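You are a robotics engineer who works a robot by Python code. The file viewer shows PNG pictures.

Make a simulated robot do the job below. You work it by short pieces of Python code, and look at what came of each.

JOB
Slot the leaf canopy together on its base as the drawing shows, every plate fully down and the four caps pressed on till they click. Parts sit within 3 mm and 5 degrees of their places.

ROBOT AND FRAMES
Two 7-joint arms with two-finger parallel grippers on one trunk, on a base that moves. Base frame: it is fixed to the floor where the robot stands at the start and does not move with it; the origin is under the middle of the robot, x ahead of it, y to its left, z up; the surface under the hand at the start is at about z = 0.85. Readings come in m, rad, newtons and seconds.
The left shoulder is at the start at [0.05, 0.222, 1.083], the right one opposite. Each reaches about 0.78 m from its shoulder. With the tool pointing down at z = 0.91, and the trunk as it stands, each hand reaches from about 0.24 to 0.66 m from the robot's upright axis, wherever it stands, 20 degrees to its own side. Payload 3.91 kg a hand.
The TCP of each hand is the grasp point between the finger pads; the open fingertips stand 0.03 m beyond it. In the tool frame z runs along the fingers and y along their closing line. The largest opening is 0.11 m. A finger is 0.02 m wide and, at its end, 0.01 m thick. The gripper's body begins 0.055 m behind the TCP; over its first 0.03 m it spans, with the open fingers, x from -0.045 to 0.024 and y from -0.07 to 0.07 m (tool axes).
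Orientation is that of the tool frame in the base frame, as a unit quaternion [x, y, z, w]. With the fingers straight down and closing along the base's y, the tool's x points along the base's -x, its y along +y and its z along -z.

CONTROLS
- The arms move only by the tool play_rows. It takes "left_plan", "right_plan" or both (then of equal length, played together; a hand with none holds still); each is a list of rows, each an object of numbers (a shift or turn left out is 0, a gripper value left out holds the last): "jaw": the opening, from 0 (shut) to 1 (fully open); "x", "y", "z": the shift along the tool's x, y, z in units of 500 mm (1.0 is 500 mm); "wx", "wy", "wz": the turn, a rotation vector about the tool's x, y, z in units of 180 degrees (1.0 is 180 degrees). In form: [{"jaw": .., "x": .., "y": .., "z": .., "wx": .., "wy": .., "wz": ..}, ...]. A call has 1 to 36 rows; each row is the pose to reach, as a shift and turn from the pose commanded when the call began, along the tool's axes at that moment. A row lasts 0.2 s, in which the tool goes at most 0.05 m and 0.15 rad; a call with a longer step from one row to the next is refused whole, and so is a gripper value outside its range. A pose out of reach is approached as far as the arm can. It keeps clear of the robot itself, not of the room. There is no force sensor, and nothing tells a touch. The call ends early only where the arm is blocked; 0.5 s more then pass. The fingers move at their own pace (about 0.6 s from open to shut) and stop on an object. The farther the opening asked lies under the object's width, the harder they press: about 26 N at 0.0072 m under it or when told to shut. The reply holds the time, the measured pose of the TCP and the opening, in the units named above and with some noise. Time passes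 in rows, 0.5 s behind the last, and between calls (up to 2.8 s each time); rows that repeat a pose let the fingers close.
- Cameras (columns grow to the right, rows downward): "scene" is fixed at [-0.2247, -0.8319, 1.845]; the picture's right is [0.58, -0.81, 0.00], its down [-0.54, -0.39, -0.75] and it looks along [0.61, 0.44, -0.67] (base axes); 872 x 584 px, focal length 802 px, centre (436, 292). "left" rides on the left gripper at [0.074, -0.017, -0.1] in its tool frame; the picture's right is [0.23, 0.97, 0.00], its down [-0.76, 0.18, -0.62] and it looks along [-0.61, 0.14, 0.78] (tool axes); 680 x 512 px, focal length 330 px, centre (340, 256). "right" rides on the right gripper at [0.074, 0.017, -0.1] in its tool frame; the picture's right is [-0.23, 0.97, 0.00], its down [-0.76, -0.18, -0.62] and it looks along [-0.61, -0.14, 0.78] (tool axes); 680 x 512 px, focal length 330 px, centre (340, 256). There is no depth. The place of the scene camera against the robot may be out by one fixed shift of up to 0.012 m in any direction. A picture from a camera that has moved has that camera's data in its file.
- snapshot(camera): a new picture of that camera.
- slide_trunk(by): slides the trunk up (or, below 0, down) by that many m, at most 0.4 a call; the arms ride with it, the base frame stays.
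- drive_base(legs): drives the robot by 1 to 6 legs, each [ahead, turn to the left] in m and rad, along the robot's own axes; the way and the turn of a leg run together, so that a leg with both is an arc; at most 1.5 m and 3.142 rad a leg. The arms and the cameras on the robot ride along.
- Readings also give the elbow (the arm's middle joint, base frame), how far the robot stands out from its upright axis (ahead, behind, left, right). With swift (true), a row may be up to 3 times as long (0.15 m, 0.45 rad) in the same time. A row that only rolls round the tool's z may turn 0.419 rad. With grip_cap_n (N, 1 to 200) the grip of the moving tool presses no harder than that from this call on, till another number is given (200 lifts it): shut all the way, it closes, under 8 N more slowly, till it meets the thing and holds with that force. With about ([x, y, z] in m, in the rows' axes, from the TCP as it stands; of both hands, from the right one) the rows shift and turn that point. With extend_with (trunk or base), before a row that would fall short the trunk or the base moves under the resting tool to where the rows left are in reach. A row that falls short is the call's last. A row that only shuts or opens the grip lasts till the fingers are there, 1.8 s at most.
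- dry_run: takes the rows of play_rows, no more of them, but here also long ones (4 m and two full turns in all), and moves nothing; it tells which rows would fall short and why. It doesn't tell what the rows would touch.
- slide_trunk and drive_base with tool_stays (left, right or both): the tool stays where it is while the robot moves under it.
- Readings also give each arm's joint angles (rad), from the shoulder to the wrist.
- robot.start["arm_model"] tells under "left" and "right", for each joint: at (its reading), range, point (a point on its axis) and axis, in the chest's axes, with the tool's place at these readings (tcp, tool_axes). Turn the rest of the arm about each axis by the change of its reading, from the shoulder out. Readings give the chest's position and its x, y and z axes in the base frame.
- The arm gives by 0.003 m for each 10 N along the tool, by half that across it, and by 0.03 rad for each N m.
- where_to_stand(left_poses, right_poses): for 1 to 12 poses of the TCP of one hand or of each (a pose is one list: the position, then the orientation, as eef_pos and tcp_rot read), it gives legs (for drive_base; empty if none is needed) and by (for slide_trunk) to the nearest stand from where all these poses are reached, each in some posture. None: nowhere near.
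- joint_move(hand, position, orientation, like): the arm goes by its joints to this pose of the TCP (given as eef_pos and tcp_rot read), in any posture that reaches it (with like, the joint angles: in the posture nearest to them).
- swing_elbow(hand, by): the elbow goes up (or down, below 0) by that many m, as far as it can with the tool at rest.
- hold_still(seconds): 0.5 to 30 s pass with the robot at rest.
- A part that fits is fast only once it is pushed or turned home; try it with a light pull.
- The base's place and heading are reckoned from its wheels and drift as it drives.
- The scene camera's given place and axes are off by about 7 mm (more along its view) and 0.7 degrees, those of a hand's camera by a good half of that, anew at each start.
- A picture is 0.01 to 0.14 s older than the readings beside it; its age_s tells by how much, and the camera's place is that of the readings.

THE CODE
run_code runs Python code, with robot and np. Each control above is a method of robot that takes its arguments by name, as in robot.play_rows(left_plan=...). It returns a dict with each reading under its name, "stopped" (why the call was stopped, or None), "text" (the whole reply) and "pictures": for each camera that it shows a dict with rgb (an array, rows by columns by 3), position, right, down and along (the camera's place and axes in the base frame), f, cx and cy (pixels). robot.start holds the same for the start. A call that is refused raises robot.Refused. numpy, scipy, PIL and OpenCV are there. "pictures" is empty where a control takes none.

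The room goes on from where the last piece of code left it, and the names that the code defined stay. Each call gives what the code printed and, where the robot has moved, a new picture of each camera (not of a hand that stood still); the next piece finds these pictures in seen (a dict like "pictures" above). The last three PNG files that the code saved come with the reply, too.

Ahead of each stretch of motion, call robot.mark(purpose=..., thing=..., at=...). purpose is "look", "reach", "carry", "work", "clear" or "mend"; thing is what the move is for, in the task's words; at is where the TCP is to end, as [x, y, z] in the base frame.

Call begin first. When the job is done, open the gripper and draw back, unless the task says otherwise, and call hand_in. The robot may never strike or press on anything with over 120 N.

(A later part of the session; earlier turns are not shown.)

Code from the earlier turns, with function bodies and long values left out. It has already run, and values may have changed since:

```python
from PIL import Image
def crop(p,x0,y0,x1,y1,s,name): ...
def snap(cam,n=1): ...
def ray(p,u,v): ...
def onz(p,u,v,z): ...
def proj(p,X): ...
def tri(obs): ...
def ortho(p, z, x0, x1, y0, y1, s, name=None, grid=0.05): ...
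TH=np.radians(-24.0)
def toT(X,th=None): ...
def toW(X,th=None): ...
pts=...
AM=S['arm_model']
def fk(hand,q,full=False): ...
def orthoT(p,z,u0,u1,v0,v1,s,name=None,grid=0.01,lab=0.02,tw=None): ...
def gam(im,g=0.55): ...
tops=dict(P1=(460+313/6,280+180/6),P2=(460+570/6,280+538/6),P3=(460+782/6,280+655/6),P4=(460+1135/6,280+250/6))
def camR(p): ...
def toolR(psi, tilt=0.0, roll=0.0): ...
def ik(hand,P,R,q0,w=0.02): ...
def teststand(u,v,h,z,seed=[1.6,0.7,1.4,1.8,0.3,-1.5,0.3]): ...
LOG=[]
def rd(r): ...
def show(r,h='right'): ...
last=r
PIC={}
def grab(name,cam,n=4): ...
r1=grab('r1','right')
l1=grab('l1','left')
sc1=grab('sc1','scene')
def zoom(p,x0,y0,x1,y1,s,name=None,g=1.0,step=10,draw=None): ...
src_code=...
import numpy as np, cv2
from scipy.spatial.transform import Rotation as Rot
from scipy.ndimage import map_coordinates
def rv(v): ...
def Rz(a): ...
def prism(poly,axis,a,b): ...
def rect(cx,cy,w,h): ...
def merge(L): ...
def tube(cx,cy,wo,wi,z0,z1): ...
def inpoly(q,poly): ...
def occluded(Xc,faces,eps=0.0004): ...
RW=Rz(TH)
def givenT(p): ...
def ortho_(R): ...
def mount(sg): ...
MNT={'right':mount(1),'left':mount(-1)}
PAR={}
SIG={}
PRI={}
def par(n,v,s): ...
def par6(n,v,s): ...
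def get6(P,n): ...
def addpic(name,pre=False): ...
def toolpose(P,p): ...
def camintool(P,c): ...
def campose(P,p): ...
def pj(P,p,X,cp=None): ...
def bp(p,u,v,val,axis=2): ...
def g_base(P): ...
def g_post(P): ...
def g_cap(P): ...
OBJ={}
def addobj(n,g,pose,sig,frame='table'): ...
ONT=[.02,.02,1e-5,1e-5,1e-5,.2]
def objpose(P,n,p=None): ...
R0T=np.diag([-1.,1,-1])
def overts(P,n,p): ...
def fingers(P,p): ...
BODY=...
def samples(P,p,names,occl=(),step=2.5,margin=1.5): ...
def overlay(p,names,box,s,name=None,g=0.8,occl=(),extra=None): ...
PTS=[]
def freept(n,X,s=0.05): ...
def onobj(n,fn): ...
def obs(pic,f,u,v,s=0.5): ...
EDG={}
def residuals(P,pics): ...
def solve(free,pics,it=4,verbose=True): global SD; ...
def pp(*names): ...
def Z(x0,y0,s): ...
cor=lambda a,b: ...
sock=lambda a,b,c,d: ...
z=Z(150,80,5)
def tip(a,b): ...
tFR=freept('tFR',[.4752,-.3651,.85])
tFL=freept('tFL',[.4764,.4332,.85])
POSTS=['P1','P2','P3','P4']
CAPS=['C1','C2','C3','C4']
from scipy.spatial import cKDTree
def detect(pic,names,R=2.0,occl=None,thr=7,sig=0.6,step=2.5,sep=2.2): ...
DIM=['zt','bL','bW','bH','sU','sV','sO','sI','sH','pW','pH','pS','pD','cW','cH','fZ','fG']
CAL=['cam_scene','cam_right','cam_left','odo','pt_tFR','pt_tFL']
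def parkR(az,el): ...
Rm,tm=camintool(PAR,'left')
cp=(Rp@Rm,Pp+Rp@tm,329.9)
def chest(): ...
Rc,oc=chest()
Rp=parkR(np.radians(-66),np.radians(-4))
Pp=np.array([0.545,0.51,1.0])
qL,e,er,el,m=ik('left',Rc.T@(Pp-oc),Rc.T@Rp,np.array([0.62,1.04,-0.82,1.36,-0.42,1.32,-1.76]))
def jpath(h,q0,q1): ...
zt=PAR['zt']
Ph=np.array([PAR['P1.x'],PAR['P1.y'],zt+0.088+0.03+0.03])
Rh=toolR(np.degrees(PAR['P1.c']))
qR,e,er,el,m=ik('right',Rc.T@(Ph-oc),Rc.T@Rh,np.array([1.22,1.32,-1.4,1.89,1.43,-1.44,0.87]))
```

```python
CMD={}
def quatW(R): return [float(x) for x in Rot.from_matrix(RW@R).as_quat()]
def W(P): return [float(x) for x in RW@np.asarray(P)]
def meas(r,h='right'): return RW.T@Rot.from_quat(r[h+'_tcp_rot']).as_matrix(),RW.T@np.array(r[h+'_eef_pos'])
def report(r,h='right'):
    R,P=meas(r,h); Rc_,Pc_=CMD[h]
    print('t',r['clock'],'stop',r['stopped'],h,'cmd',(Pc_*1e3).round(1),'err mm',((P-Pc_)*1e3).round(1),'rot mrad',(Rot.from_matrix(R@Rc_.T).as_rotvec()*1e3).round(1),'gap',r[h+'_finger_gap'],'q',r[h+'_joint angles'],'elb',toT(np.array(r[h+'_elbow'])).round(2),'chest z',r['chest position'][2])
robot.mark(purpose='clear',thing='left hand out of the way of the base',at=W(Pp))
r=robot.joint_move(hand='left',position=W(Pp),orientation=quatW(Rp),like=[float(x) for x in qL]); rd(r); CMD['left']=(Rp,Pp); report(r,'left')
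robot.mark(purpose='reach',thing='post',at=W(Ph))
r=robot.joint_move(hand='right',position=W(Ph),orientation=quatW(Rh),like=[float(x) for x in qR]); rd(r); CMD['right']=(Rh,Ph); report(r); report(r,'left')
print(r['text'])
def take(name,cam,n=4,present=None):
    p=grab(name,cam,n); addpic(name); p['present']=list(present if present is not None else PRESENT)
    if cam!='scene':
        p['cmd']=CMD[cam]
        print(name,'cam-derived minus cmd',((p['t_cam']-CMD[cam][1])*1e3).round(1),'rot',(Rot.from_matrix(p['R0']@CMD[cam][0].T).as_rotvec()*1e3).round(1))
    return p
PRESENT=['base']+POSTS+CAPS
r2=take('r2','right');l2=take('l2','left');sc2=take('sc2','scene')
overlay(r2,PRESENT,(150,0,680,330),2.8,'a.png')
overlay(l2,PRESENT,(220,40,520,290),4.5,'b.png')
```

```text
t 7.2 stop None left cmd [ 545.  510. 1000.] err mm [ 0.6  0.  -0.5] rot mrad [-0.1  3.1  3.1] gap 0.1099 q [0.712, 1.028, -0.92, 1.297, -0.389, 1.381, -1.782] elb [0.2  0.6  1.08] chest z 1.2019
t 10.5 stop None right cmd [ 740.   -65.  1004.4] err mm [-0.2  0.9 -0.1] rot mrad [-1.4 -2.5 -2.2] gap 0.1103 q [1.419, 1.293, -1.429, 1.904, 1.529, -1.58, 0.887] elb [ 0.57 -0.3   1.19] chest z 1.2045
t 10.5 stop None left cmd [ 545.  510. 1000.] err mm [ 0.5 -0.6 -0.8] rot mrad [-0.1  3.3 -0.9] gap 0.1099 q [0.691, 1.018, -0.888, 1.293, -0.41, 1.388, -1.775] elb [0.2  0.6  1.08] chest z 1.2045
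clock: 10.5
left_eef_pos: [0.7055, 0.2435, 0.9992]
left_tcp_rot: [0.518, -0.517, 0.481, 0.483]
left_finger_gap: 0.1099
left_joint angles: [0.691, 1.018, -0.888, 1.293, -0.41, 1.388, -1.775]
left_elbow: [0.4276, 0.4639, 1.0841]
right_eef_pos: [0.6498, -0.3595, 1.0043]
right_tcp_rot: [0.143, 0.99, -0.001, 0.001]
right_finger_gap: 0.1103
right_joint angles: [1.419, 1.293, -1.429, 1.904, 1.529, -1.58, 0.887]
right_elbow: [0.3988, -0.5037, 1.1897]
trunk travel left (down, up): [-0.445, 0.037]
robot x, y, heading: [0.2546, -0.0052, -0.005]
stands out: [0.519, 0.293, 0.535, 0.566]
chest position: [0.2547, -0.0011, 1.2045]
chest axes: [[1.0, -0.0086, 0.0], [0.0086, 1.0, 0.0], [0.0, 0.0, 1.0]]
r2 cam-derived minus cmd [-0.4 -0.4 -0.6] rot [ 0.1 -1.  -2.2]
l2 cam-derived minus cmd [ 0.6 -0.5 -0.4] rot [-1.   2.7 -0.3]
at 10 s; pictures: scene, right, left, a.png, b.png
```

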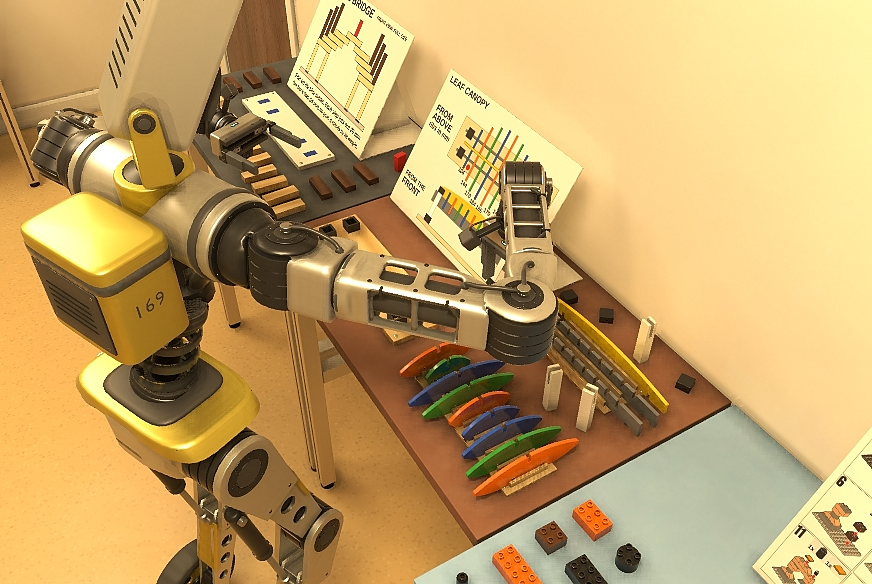

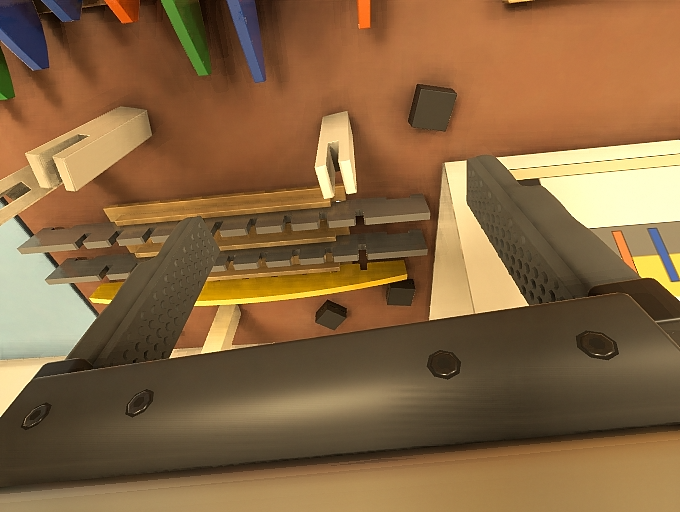

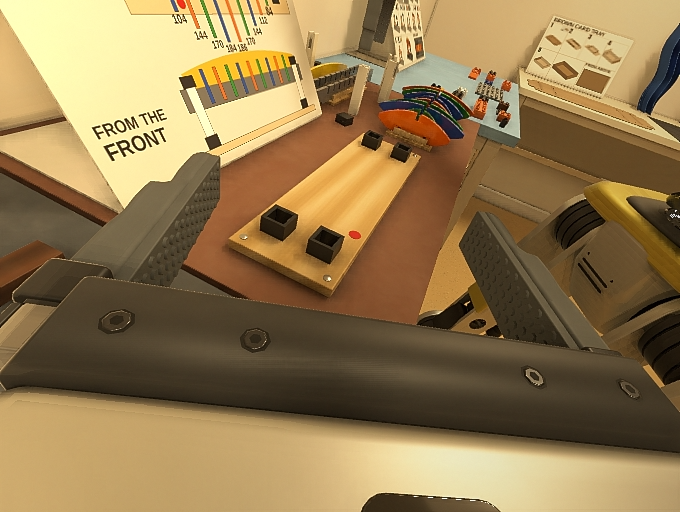

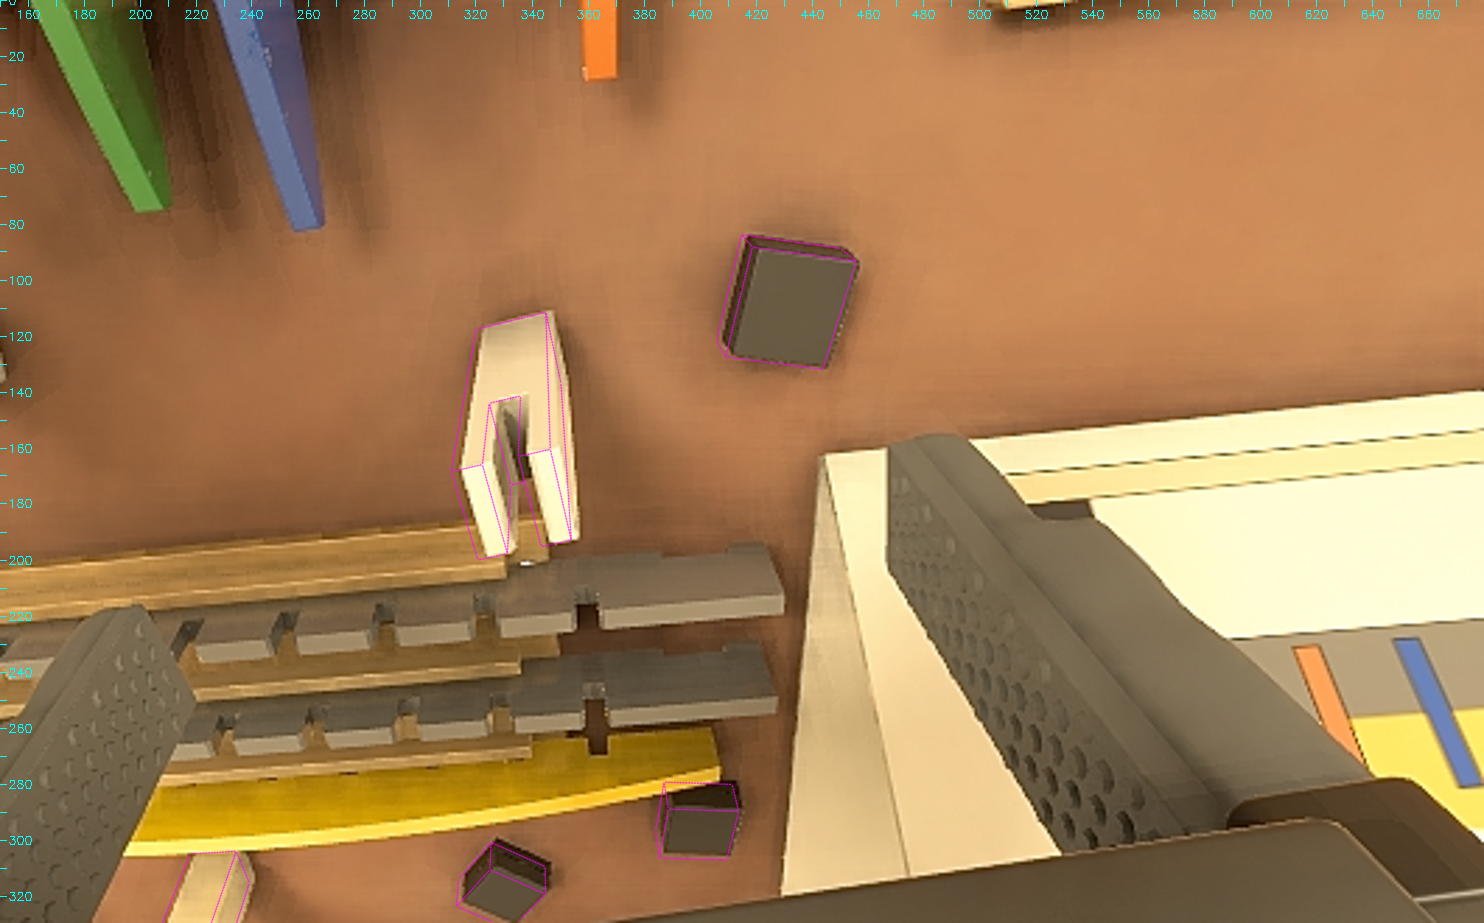

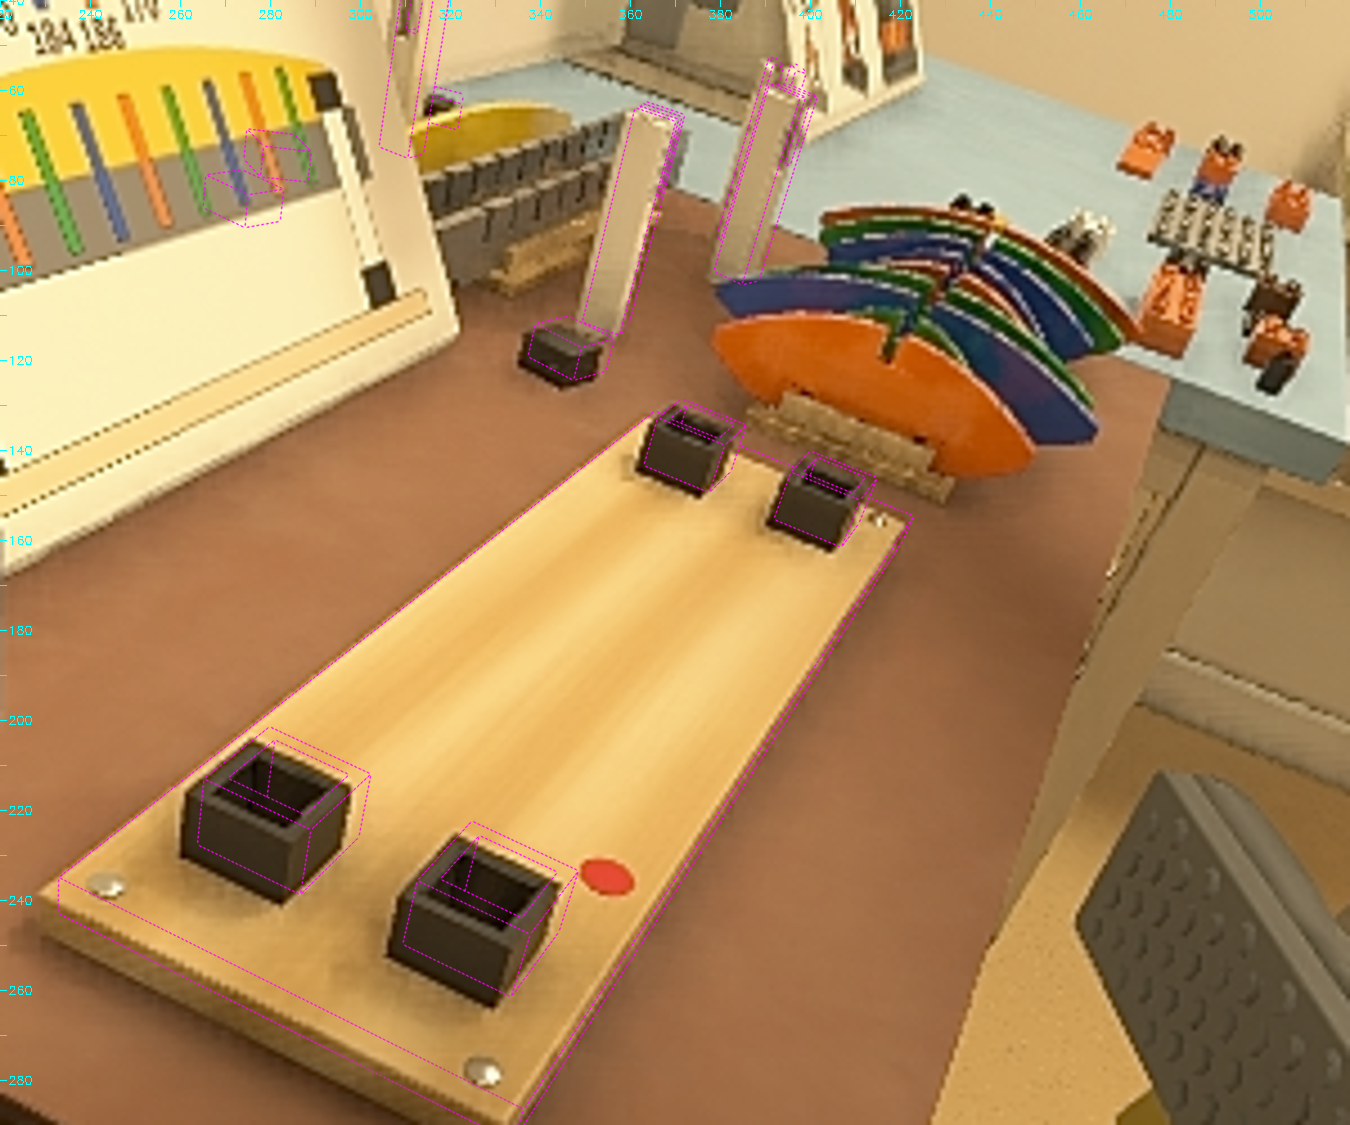

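```python
z=Z(220,40,4.5)
for f,xy in[(cor(1,1),(40,893)),(cor(-1,-1),(905,522)),(sock(1,1,1,1),(183,793)),(sock(1,1,-1,-1),(352,787)),(sock(-1,1,1,1),(390,895)),(sock(-1,1,-1,-1),(561,884))]: obs('l2',f,*z(*xy),0.7)
z=Z(150,0,2.8)
pc=lambda n,a,b:onobj(n,lambda P:(a*P['pW']/2,b*P['pW']/2,P['pH']))
for f,xy in[(pc('P1',-1,-1),(461,468)),(pc('P1',-1,1),(556,448)),(pc('P1',1,1),(579,539)),(pc('P1',1,-1),(487,557))]: obs('r2',f,*z(*xy),0.7)
l2['masks']=[[(0,0),(302,0),(323,112),(120,215),(0,140)],[(355,0),(425,0),(425,70),(355,70)]]
ALL=['r0','l0','sc0','r1','l1','sc1','r2','l2']
FREE=CAL+DIM+['base']+POSTS+CAPS+['pic_'+n for n in ALL]
for n in ALL: PIC[n]['present']=list(PRESENT)
solve(FREE,ALL,it=2)
for it in range(3):
    for n in('r2','l2')+(('r1','l1') if it==2 else ()):
        c=detect(n,PRESENT,R=[3,2,1.5][it])
    solve(FREE,ALL,it=2)
pp('cam_scene','cam_right','cam_left','odo','base',*POSTS,*CAPS,'pic_r1','pic_r2','pic_l1','pic_l2');pp(*DIM,'cam_right.f','cam_left.f','cam_scene.f')
a=overlay(r2,PRESENT,(300,95,380,210),8); b=zoom(r2,300,95,380,210,8,g=1.3); Image.fromarray(np.hstack([a,b])).save('a.png')
a=overlay(r2,PRESENT,(0,95,165,215),6); b=zoom(r2,0,95,165,215,6,g=1.0); Image.fromarray(np.vstack([a,b])).save('b.png')
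a=overlay(l2,PRESENT,(250,195,360,270),9,g=0.5); b=zoom(l2,250,195,360,270,9,g=0.5); Image.fromarray(np.vstack([a,b])).save('c.png')
```

```text
n 1914 median|r| 0.134 rms 0.333
n 2865 median|r| 0.153 rms 0.595
n 2839 median|r| 0.151 rms 0.392
n 2861 median|r| 0.152 rms 0.38

 cam_scene mm [-3.75 -7.46  0.55] deg [ 0.18  0.23 -0.18] sd [2.53 2.22 9.12] [0.08 0.1  0.07] 
 cam_right mm [ 4.12 -1.07  6.49] deg [ 0.41 -0.21 -0.1 ] sd [0.28 0.72 1.44] [0.07 0.08 0.07] 
 cam_left mm [-4.76  2.4   2.67] deg [0.46 0.39 0.48] sd [1.17 0.84 2.03] [0.07 0.07 0.09] 
 odo mm [ 2.25 -2.01  0.  ] deg [ 0.    0.   -0.22] sd [1.2  1.47 0.  ] [0.   0.   0.11] 
 base mm [623.96 223.72   0.  ] deg [0.   0.   0.38] sd [0.98 0.63 0.  ] [0.   0.   0.08] 
 P1 mm [741.44 -64.34   0.  ] deg [0.   0.   7.86] sd [0.85 0.39 0.  ] [0.   0.   0.27] 
 P2 mm [ 723.68 -208.33    0.  ] deg [  0.     0.   -13.38] sd [0.89 0.53 0.  ] [0.   0.   0.24] 
 P3 mm [ 744.96 -268.35    0.  ] deg [  0.     0.   -65.46] sd [0.92 0.64 0.  ] [0.   0.   0.53] 
 P4 mm [ 922.3  -200.07    0.  ] deg [ 0.    0.   89.44] sd [0.99 0.6  0.  ] [0.   0.   0.82] 
 C1 mm [733.23   0.61   0.  ] deg [  0.     0.   -12.44] sd [0.86 0.42 0.  ] [0.   0.   0.46] 
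 C2 mm [906.89 -18.4    0.  ] deg [ 0.    0.   -9.44] sd [0.91 0.56 0.  ] [0.   0.   1.09] 
 C3 mm [934.69 -91.66   0.  ] deg [  0.     0.   -38.58] sd [0.97 0.55 0.  ] [0.   0.   1.18] 
 C4 mm [ 943.2 -285.2    0. ] deg [ 0.    0.   24.55] sd [1.17 0.82 0.  ] [0.   0.   2.81] 
 pic_r1 mm [-0.25  0.44 -0.21] deg [ 0.01  0.05 -0.  ] sd [0.39 0.41 0.42] [0.06 0.06 0.05] 
 pic_r2 mm [ 0.07 -0.71  0.19] deg [-0.03 -0.03  0.  ] sd [0.38 0.36 0.42] [0.06 0.06 0.05] 
 pic_l1 mm [0.13 0.06 0.04] deg [-0.02 -0.06  0.04] sd [0.46 0.48 0.45] [0.06 0.06 0.06] 
 pic_l2 mm [-0.02  0.14  0.17] deg [-0.02 -0.07 -0.01] sd [0.47 0.48 0.47] [0.06 0.06 0.06] 
zt 852.56 (0.98); bL 370.38 (0.85); bW 109.64 (0.23); bH 10.50 (0.14); sU 26.03 (0.08); sV 144.30 (0.37); sO 26.37 (0.11); sI 19.16 (0.18); sH 18.07 (0.16); pW 18.04 (0.05); pH 88.44 (0.26); pS 6.55 (0.07); pD 31.27 (0.21); cW 24.32 (0.12); cH 14.00 (0.21); fZ 30.70 (1.26); fG 1.65 (0.67); cam_right.f -0.68 (1.99); cam_left.f -2.49 (2.61); cam_scene.f -0.19 (6.09);
at 10 s; pictures: a.png, b.png, c.png
```

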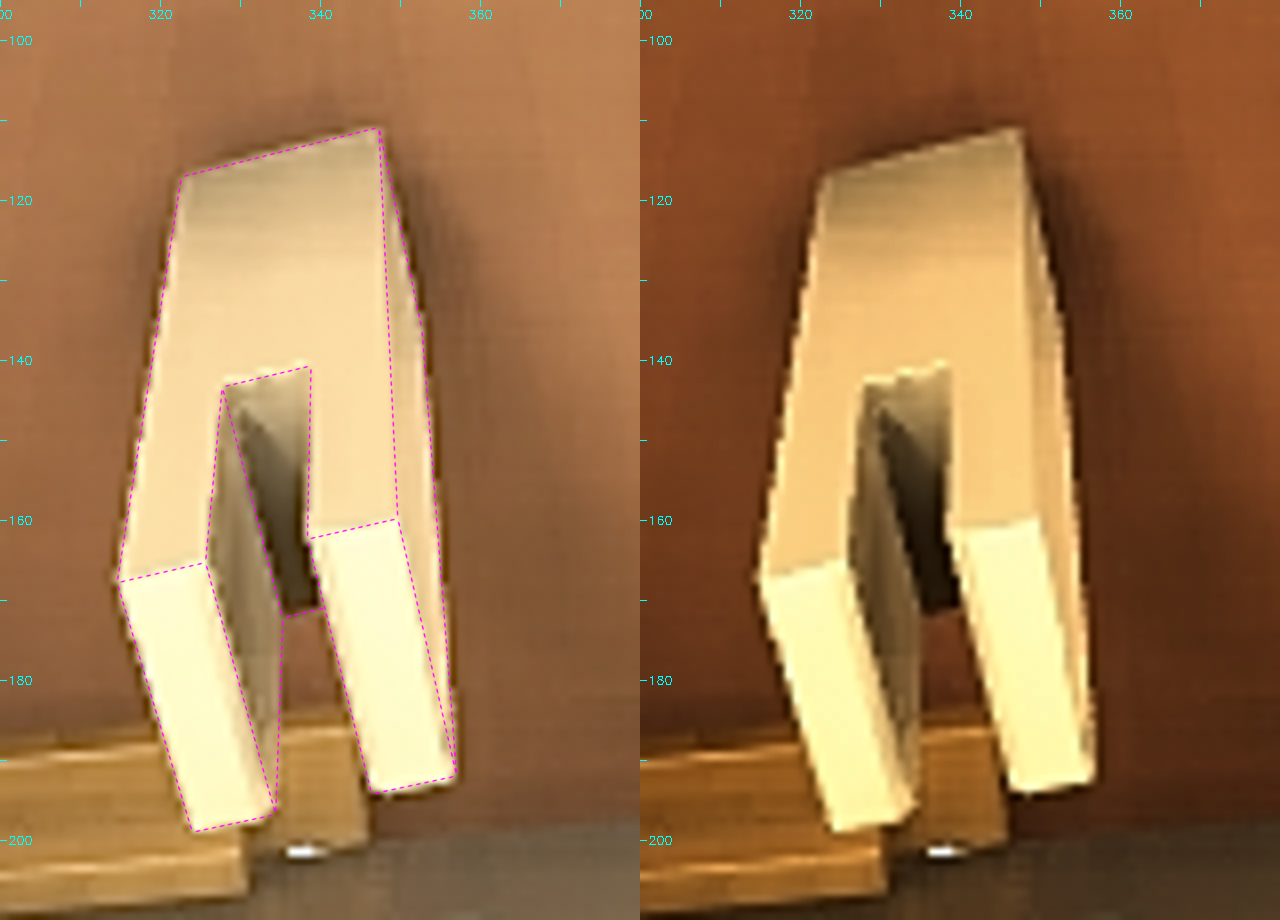

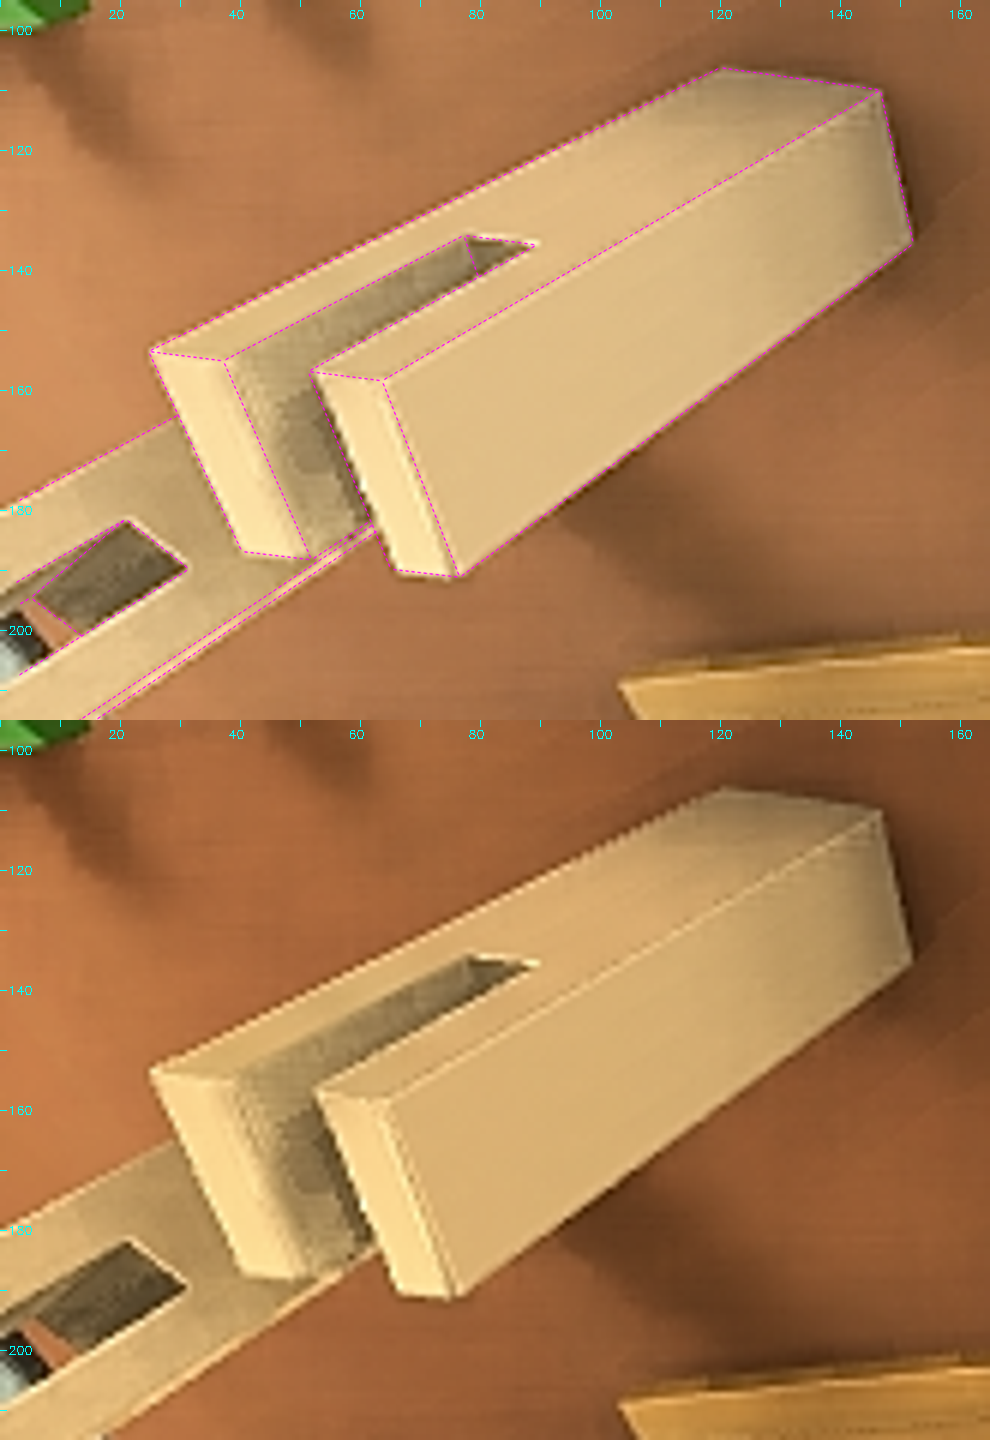

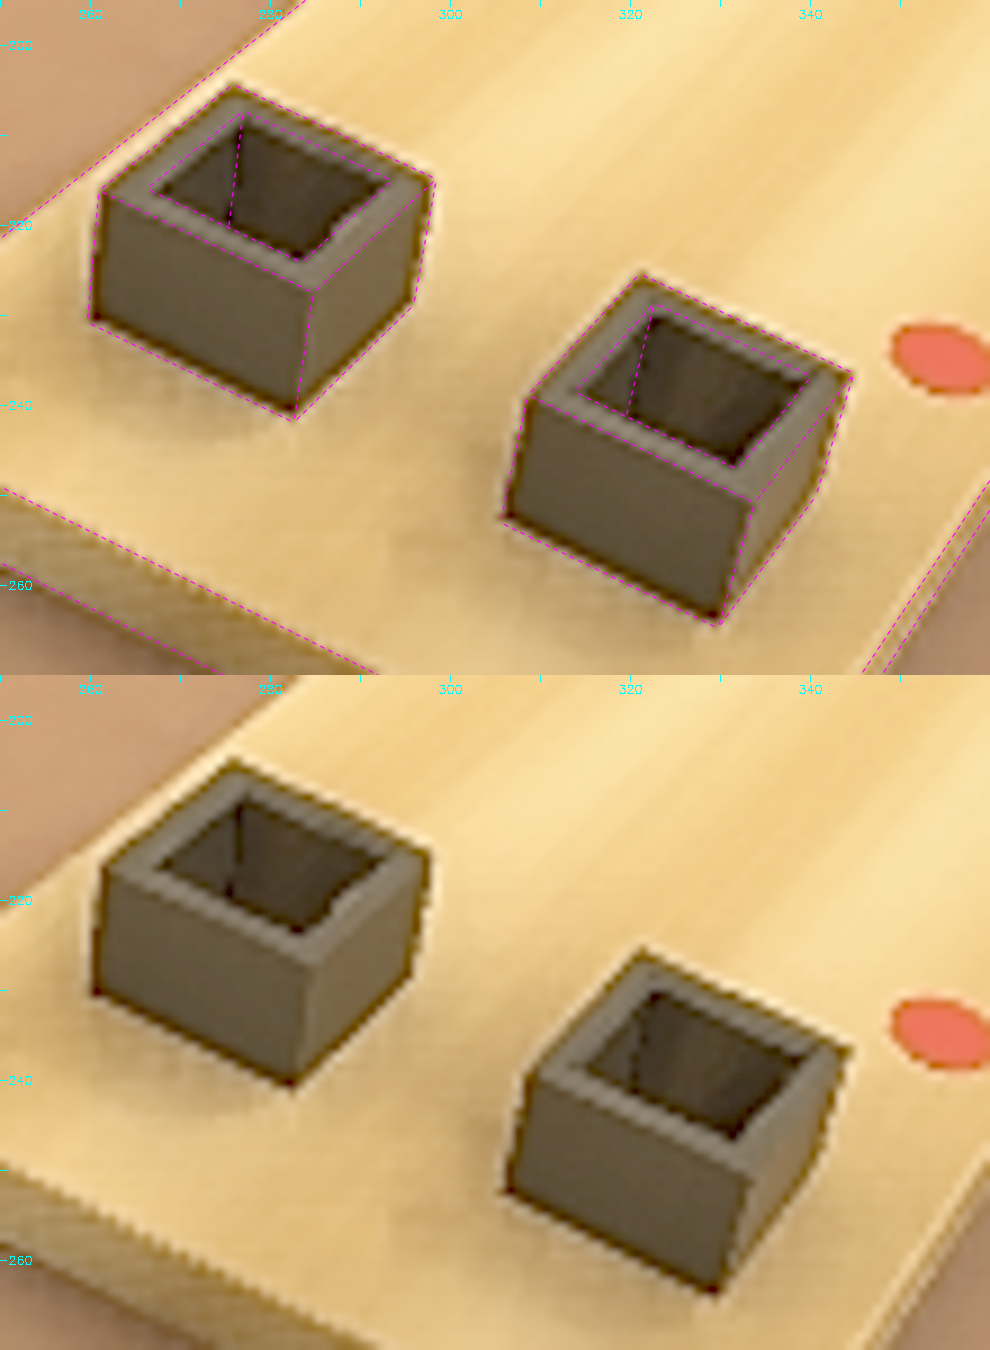

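```python
from scipy.spatial.transform import Slerp
def plan(wps,hand='right',acc=0.45,wmax=0.70,start=None):
    """wps: dicts P,R(optional),jaw(optional, set when the leg starts),v (m/s),b (blend radius at its end)"""
    R0,P0=start or CMD[hand]; Ps=[np.array(P0,float)];Rs=[R0]
    for w in wps: Ps.append(np.array(w.get('P',Ps[-1]),float)); Rs.append(w.get('R',Rs[-1]))
    n=len(wps); rvs=[Rot.from_matrix(Rs[i+1]@Rs[i].T).as_rotvec() for i in range(n)]
    Ls=[max(np.linalg.norm(Ps[i+1]-Ps[i]),1e-6) for i in range(n)]
    def at(i,s): return Ps[i]+(Ps[i+1]-Ps[i])*s,rv(rvs[i]*s)@Rs[i]
    D=[]; s0=0
    for i,w in enumerate(wps):
        b=min(w.get('b',0),Ls[i]*(1-s0),Ls[i+1]*0.5) if i<n-1 else 0
        s1=1-b/Ls[i]
        for s in np.linspace(s0,s1,40)[(1 if D else 0):]: D.append((*at(i,s),i))
        s0=0
        if b>0:
            s0=b/Ls[i+1]; A,Ra=at(i,s1); C,Rc_=at(i+1,s0); B,Rb=Ps[i+1],Rs[i+1]
            ra=Rot.from_matrix(Ra@Rb.T).as_rotvec(); rc=Rot.from_matrix(Rc_@Rb.T).as_rotvec()
            for t in np.linspace(0,1,20)[1:]: D.append(((1-t)**2*A+2*t*(1-t)*B+t*t*C,rv((1-t)**2*ra+t*t*rc)@Rb,i if t<0.5 else i+1))
    Pd=np.array([d[0] for d in D]); Rd=Rot.from_matrix(np.array([d[1] for d in D])); seg=np.array([d[2] for d in D])
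    dp=np.linalg.norm(np.diff(Pd,axis=0),axis=1); da=(Rd[1:]*Rd[:-1].inv()).magnitude()
    ds=np.maximum(np.maximum(dp,da*0.12),1e-9)
    vl=np.array([wps[k].get('v',0.22) for k in seg[1:]]); vl=np.minimum(vl*ds/np.maximum(dp,1e-12),wmax*ds/np.maximum(da,1e-12)); vl=np.minimum(vl,0.24)
    v=np.r_[0.02,np.minimum(vl[:-1],vl[1:]),0.01]
    for k in range(1,len(v)): v[k]=min(v[k],np.sqrt(v[k-1]**2+2*acc*ds[k-1]))
    for k in range(len(v)-2,-1,-1): v[k]=min(v[k],np.sqrt(v[k+1]**2+2*acc*0.7*ds[k]))
    T=np.r_[0,np.cumsum(ds/((v[1:]+v[:-1])/2))]; T=T+np.arange(len(T))*1e-9
    N=max(1,int(np.ceil(T[-1]/0.2))); ts=np.minimum(np.linspace(0,T[-1],N+1)[1:],T[-1])
    Pq=np.stack([np.interp(ts,T,Pd[:,k]) for k in range(3)],1); Rq=Slerp(T,Rd)(ts).as_matrix(); sq=seg[np.minimum(np.searchsorted(T,ts),len(T)-1)]
    out=[]; jaw=None
    for P,R,k in zip(Pq,Rq,sq):
        for w in wps[:k+1]: jaw=w.get('jaw',jaw)
        out.append((P,R,jaw))
    return out
def torows(L,hand='right'):
    R0,P0=CMD[hand]; rows=[]
    for P,R,j in L:
        d=R0.T@(P-P0)/0.5; w=Rot.from_matrix(R0.T@R).as_rotvec()/np.pi
        row=dict(zip(['x','y','z','wx','wy','wz'],[float(x) for x in np.r_[d,w]]))
        if j is not None: row['jaw']=float(j/0.11)
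        rows.append(row)
    return rows
def play(L,hand='right',dry=False,**kw):
    global last
    rows=torows(L,hand)
    if dry:
        r=robot.dry_run(**{hand+'_plan':rows}); print(len(rows),'rows; dry:',r['text']); return r
    r=robot.play_rows(**{hand+'_plan':rows},**kw); rd(r); last=r
    CMD[hand]=(ortho_(L[-1][1]),np.array(L[-1][0])); print(len(rows),'rows',end=' '); report(r,hand)
    if r['stopped']: print(r['text']); raise RuntimeError('stopped: '+str(r['stopped']))
    return r
def grip(L,jaw): return L+[(L[-1][0],L[-1][1],jaw)]
def post_grasp(n,turn=0):
    return np.array([PAR[n+'.x'],PAR[n+'.y'],PAR['zt']+PAR['pH']+0.002]),toolR(np.degrees(PAR[n+'.c'])+turn)
Pg,Rg=post_grasp('P1')
Pg=Pg-(toolpose(PAR,r2)[1]-CMD['right'][1])*[1,1,0]*0.6
L=plan([dict(P=Pg,R=Rg,jaw=0.04,v=0.09)])
play(L,dry=True)
robot.mark(purpose='reach',thing='post',at=W(Pg))
play(grip(L,0.0))
r3=take('r3','right');l3=take('l3','left')
overlay(r3,PRESENT,(150,0,680,330),2.8,'a.png')
```

```text
5 rows; dry: every row is in reach
6 rows t 12.4 stop None right cmd [741.6 -64.1 943. ] err mm [-0.  -2.1 -1. ] rot mrad [-1.9 -0.5  4.7] gap 0.0175 q [1.29, 1.267, -1.482, 1.866, 1.435, -1.422, 0.874] elb [ 0.57 -0.3   1.18] chest z 1.2045
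r3 cam-derived minus cmd [ 0.5 -1.5 -1.8] rot [-4.1 -0.3  4.2]
l3 cam-derived minus cmd [ 0.6 -0.4 -0.2] rot [-0.9  2.3 -0.1]
at 12 s; pictures: scene, right, a.png
```

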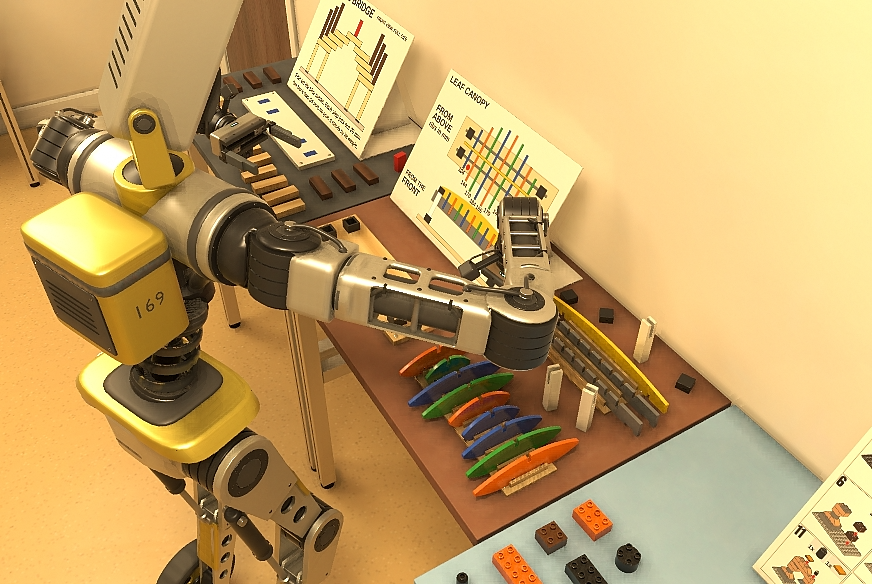

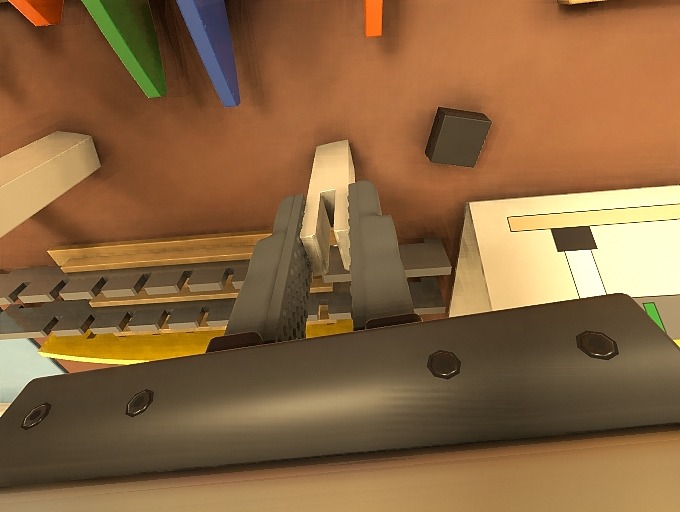

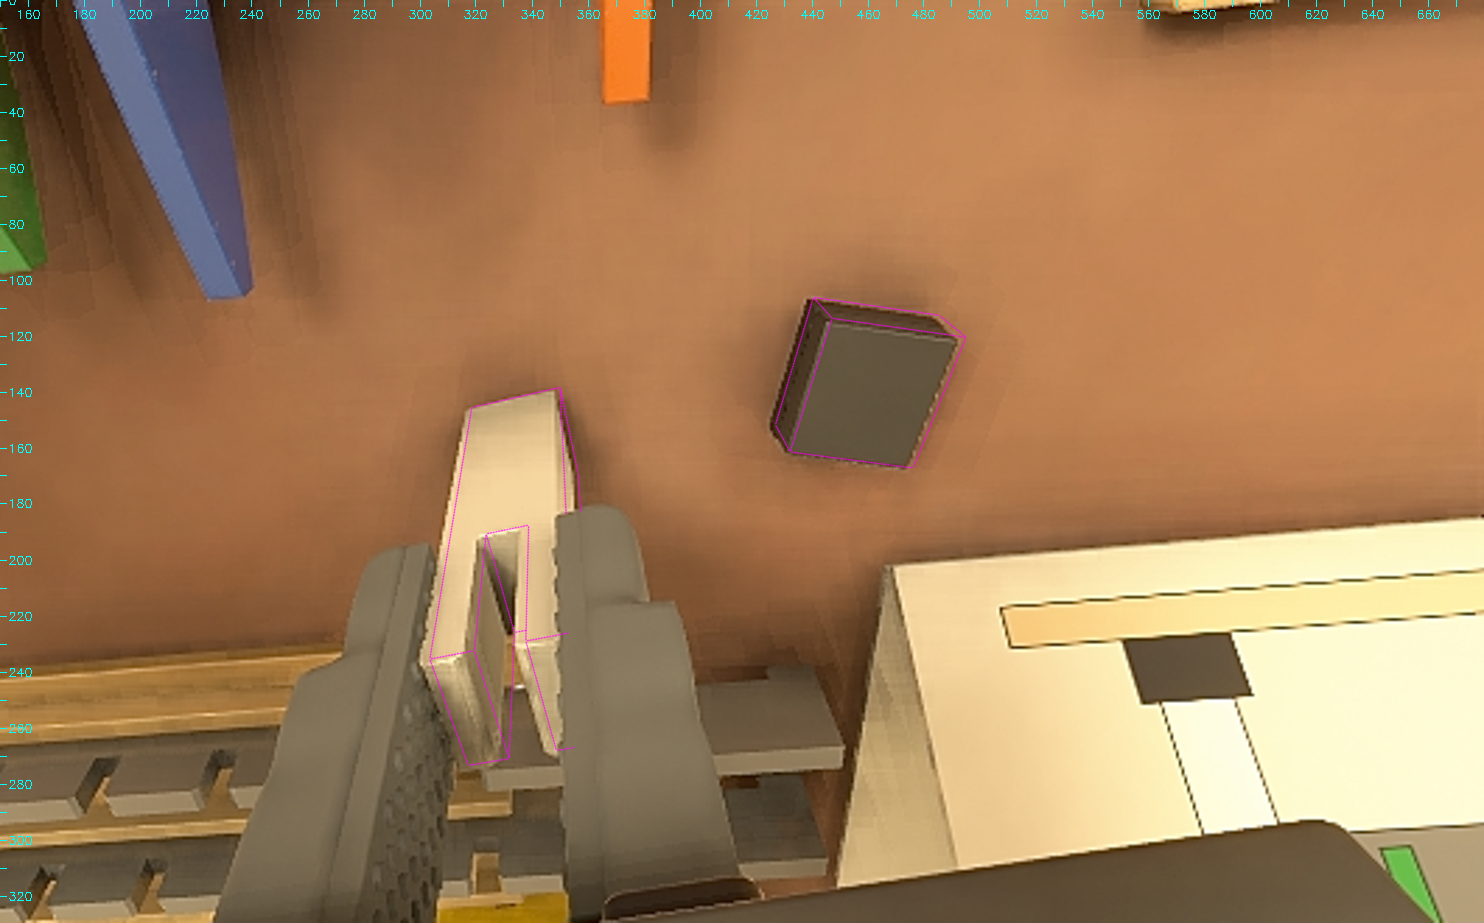

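```python
def hold(n,p,sig=(.002,.0007,.002,.004,.02,.004)):
    """make an in-hand twin of object n from its table pose in picture p"""
    Ro,to=objpose(PAR,n); Rt,tt=toolpose(PAR,p); R=R0T@Rt.T@Ro; t=R0T@Rt.T@(to-tt)
    c=np.arctan2(R[1,0],R[0,0]); ab=Rot.from_matrix(Rz(-c)@R).as_rotvec()
    addobj('h'+n,OBJ[n]['g'],[t[0],t[1],t[2],ab[0],ab[1],c],sig,frame='tool'); return 'h'+n
def fit(pics,names,free,Rs=(3,2,1.5),**kw):
    for R in Rs:
        for n in pics: c=detect(n,[x for x in names if x in PIC[n]['present']],R=R,**kw)
        solve(free,pics,it=2,verbose=(R==Rs[-1]))
    print({n:{k:len(e['s']) for k,e in EDG[n].items()} for n in pics})
PRESENT.remove('P1'); r3['present']=list(PRESENT)
fit(['r3'],PRESENT,['pic_r3'])
H=hold('P1',r3,sig=(.002,.002,.002,.02,.02,.02)); PRESENT.append(H); r3['present']=list(PRESENT)
fit(['r3'],[H],[H]); pp('pic_r3',H)
p=snap('right'); print('now',(givenT(p)[1]-givenT(r3)[1])*1e3)
def sockpos(a,b,z=0):
    R,t=objpose(PAR,'base'); return R@np.array([a*PAR['sU'],b*PAR['sV'],PAR['bH']+z])+t
def tool_for(H,Robj,Pobj):
    d=get6(PAR,H); Rh=R0T@Rz(d[5])@rv([d[3],d[4],0]); th=R0T@d[:3]
    Rt=Robj@Rh.T; return Pobj-Rt@th,Rt
Pt,Rt=tool_for(H,Rz(PAR['base.c']+np.pi/2),sockpos(1,1,PAR['sH']+0.005)); print(Pt,Rot.from_matrix(Rt@toolR(90).T).as_rotvec())
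P0=CMD['right'][1]
L=plan([dict(P=P0+[0,0,0.06],v=0.12,b=0.03),dict(P=Pt+[0,0,0.03],R=Rt,b=0.025),dict(P=Pt,v=0.06)])
play(L,dry=True)
overlay(r3,PRESENT,(280,120,400,290),7,'a.png')
```

```text
n 242 median|r| 0.208 rms 0.361
{'r3': {'base': 6, 'P2': 131, 'C1': 105}}
n 441 median|r| 0.25 rms 0.52
{'r3': {'base': 6, 'P2': 131, 'C1': 105, 'hP1': 199}}

 pic_r3 mm [-0.56  0.9  -0.04] deg [ 0.13 -0.07 -0.03] sd [0. 0. 0.] [0. 0. 0.] 
 hP1 mm [  0.33   0.65 -89.91] deg [0.56 0.52 0.35] sd [0.15 0.08 0.36] [0.07 0.12 0.2 ] 
now [0. 0. 0.]
[0.6488 0.367  0.976 ] [ 0.0091 -0.0097  0.0004]
17 rows; dry: every row is in reach
at 12 s; pictures: scene, a.png
```

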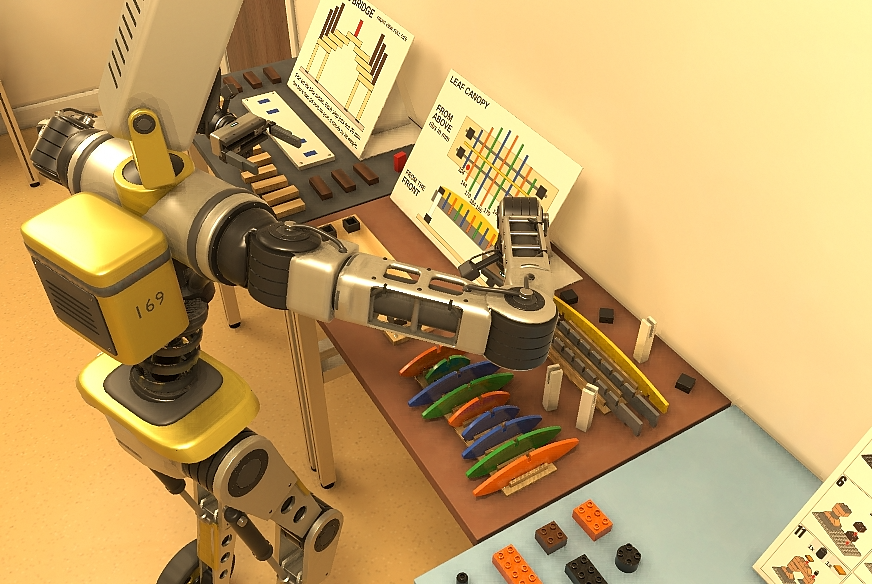

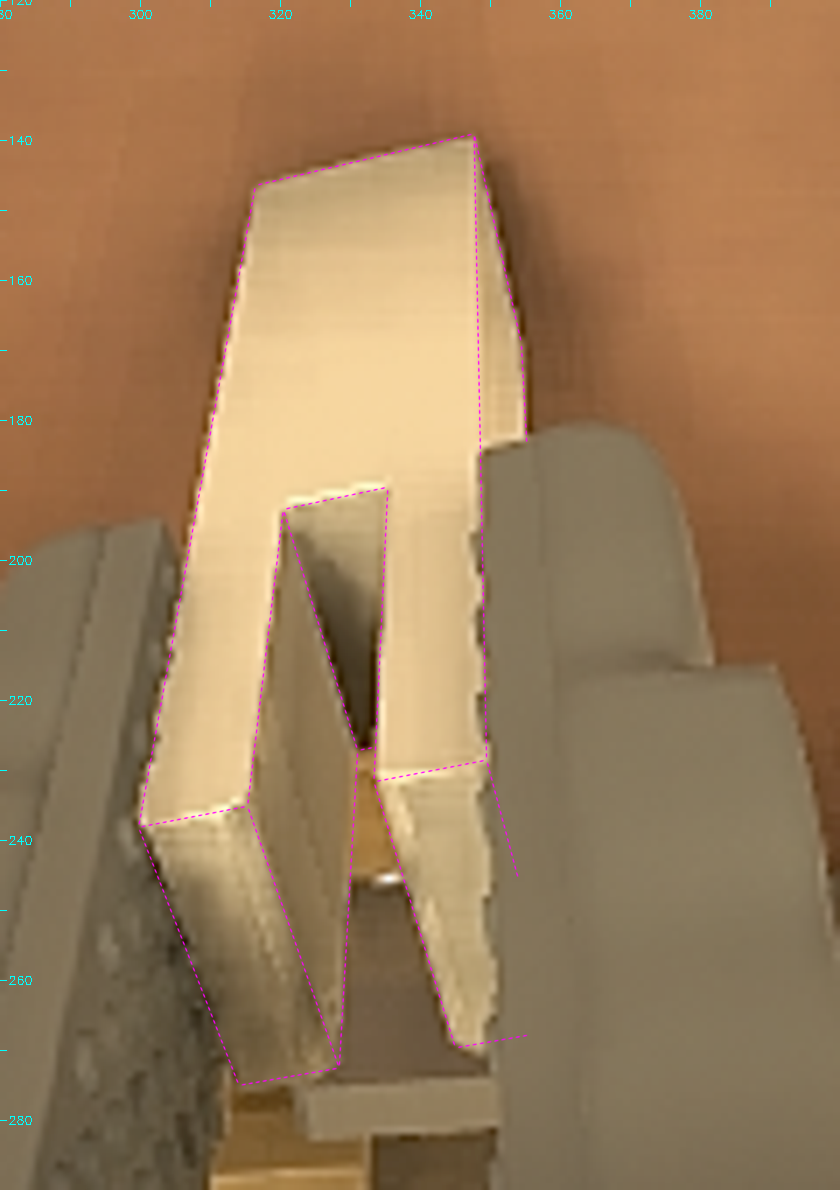

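```python
Rt=toolR(90+np.degrees(PAR['base.c'])); Pt=sockpos(1,1,PAR['sH']+0.006+0.090)
L=plan([dict(P=P0+[0,0,0.06],v=0.12,b=0.03),dict(P=Pt+[0,0,0.03],R=Rt,b=0.025),dict(P=Pt,v=0.06)])
robot.mark(purpose='carry',thing='post',at=W(Pt))
play(L)
r4=take('r4','right');l4=take('l4','left'); l4['toolpic']='r4'
overlay(r4,PRESENT,(200,0,480,300),4,'a.png')
overlay(l4,PRESENT,(220,40,420,290),5,'b.png')
```

```text
17 rows t 16.2 stop None right cmd [649.  368.2 977.1] err mm [ 0.2 -0.7 -0.3] rot mrad [-1.7  1.1  0.9] gap 0.0175 q [1.485, -0.101, -1.553, 1.016, 1.485, -1.55, -0.049] elb [0.61 0.08 1.18] chest z 1.2002
r4 cam-derived minus cmd [-1.6 -1.4  0.6] rot [-2.1  1.3  0.1]
l4 cam-derived minus cmd [ 0.7 -0.4 -0.2] rot [-0.9  2.4 -0.1]
at 16 s; pictures: scene, right, a.png, b.png
```

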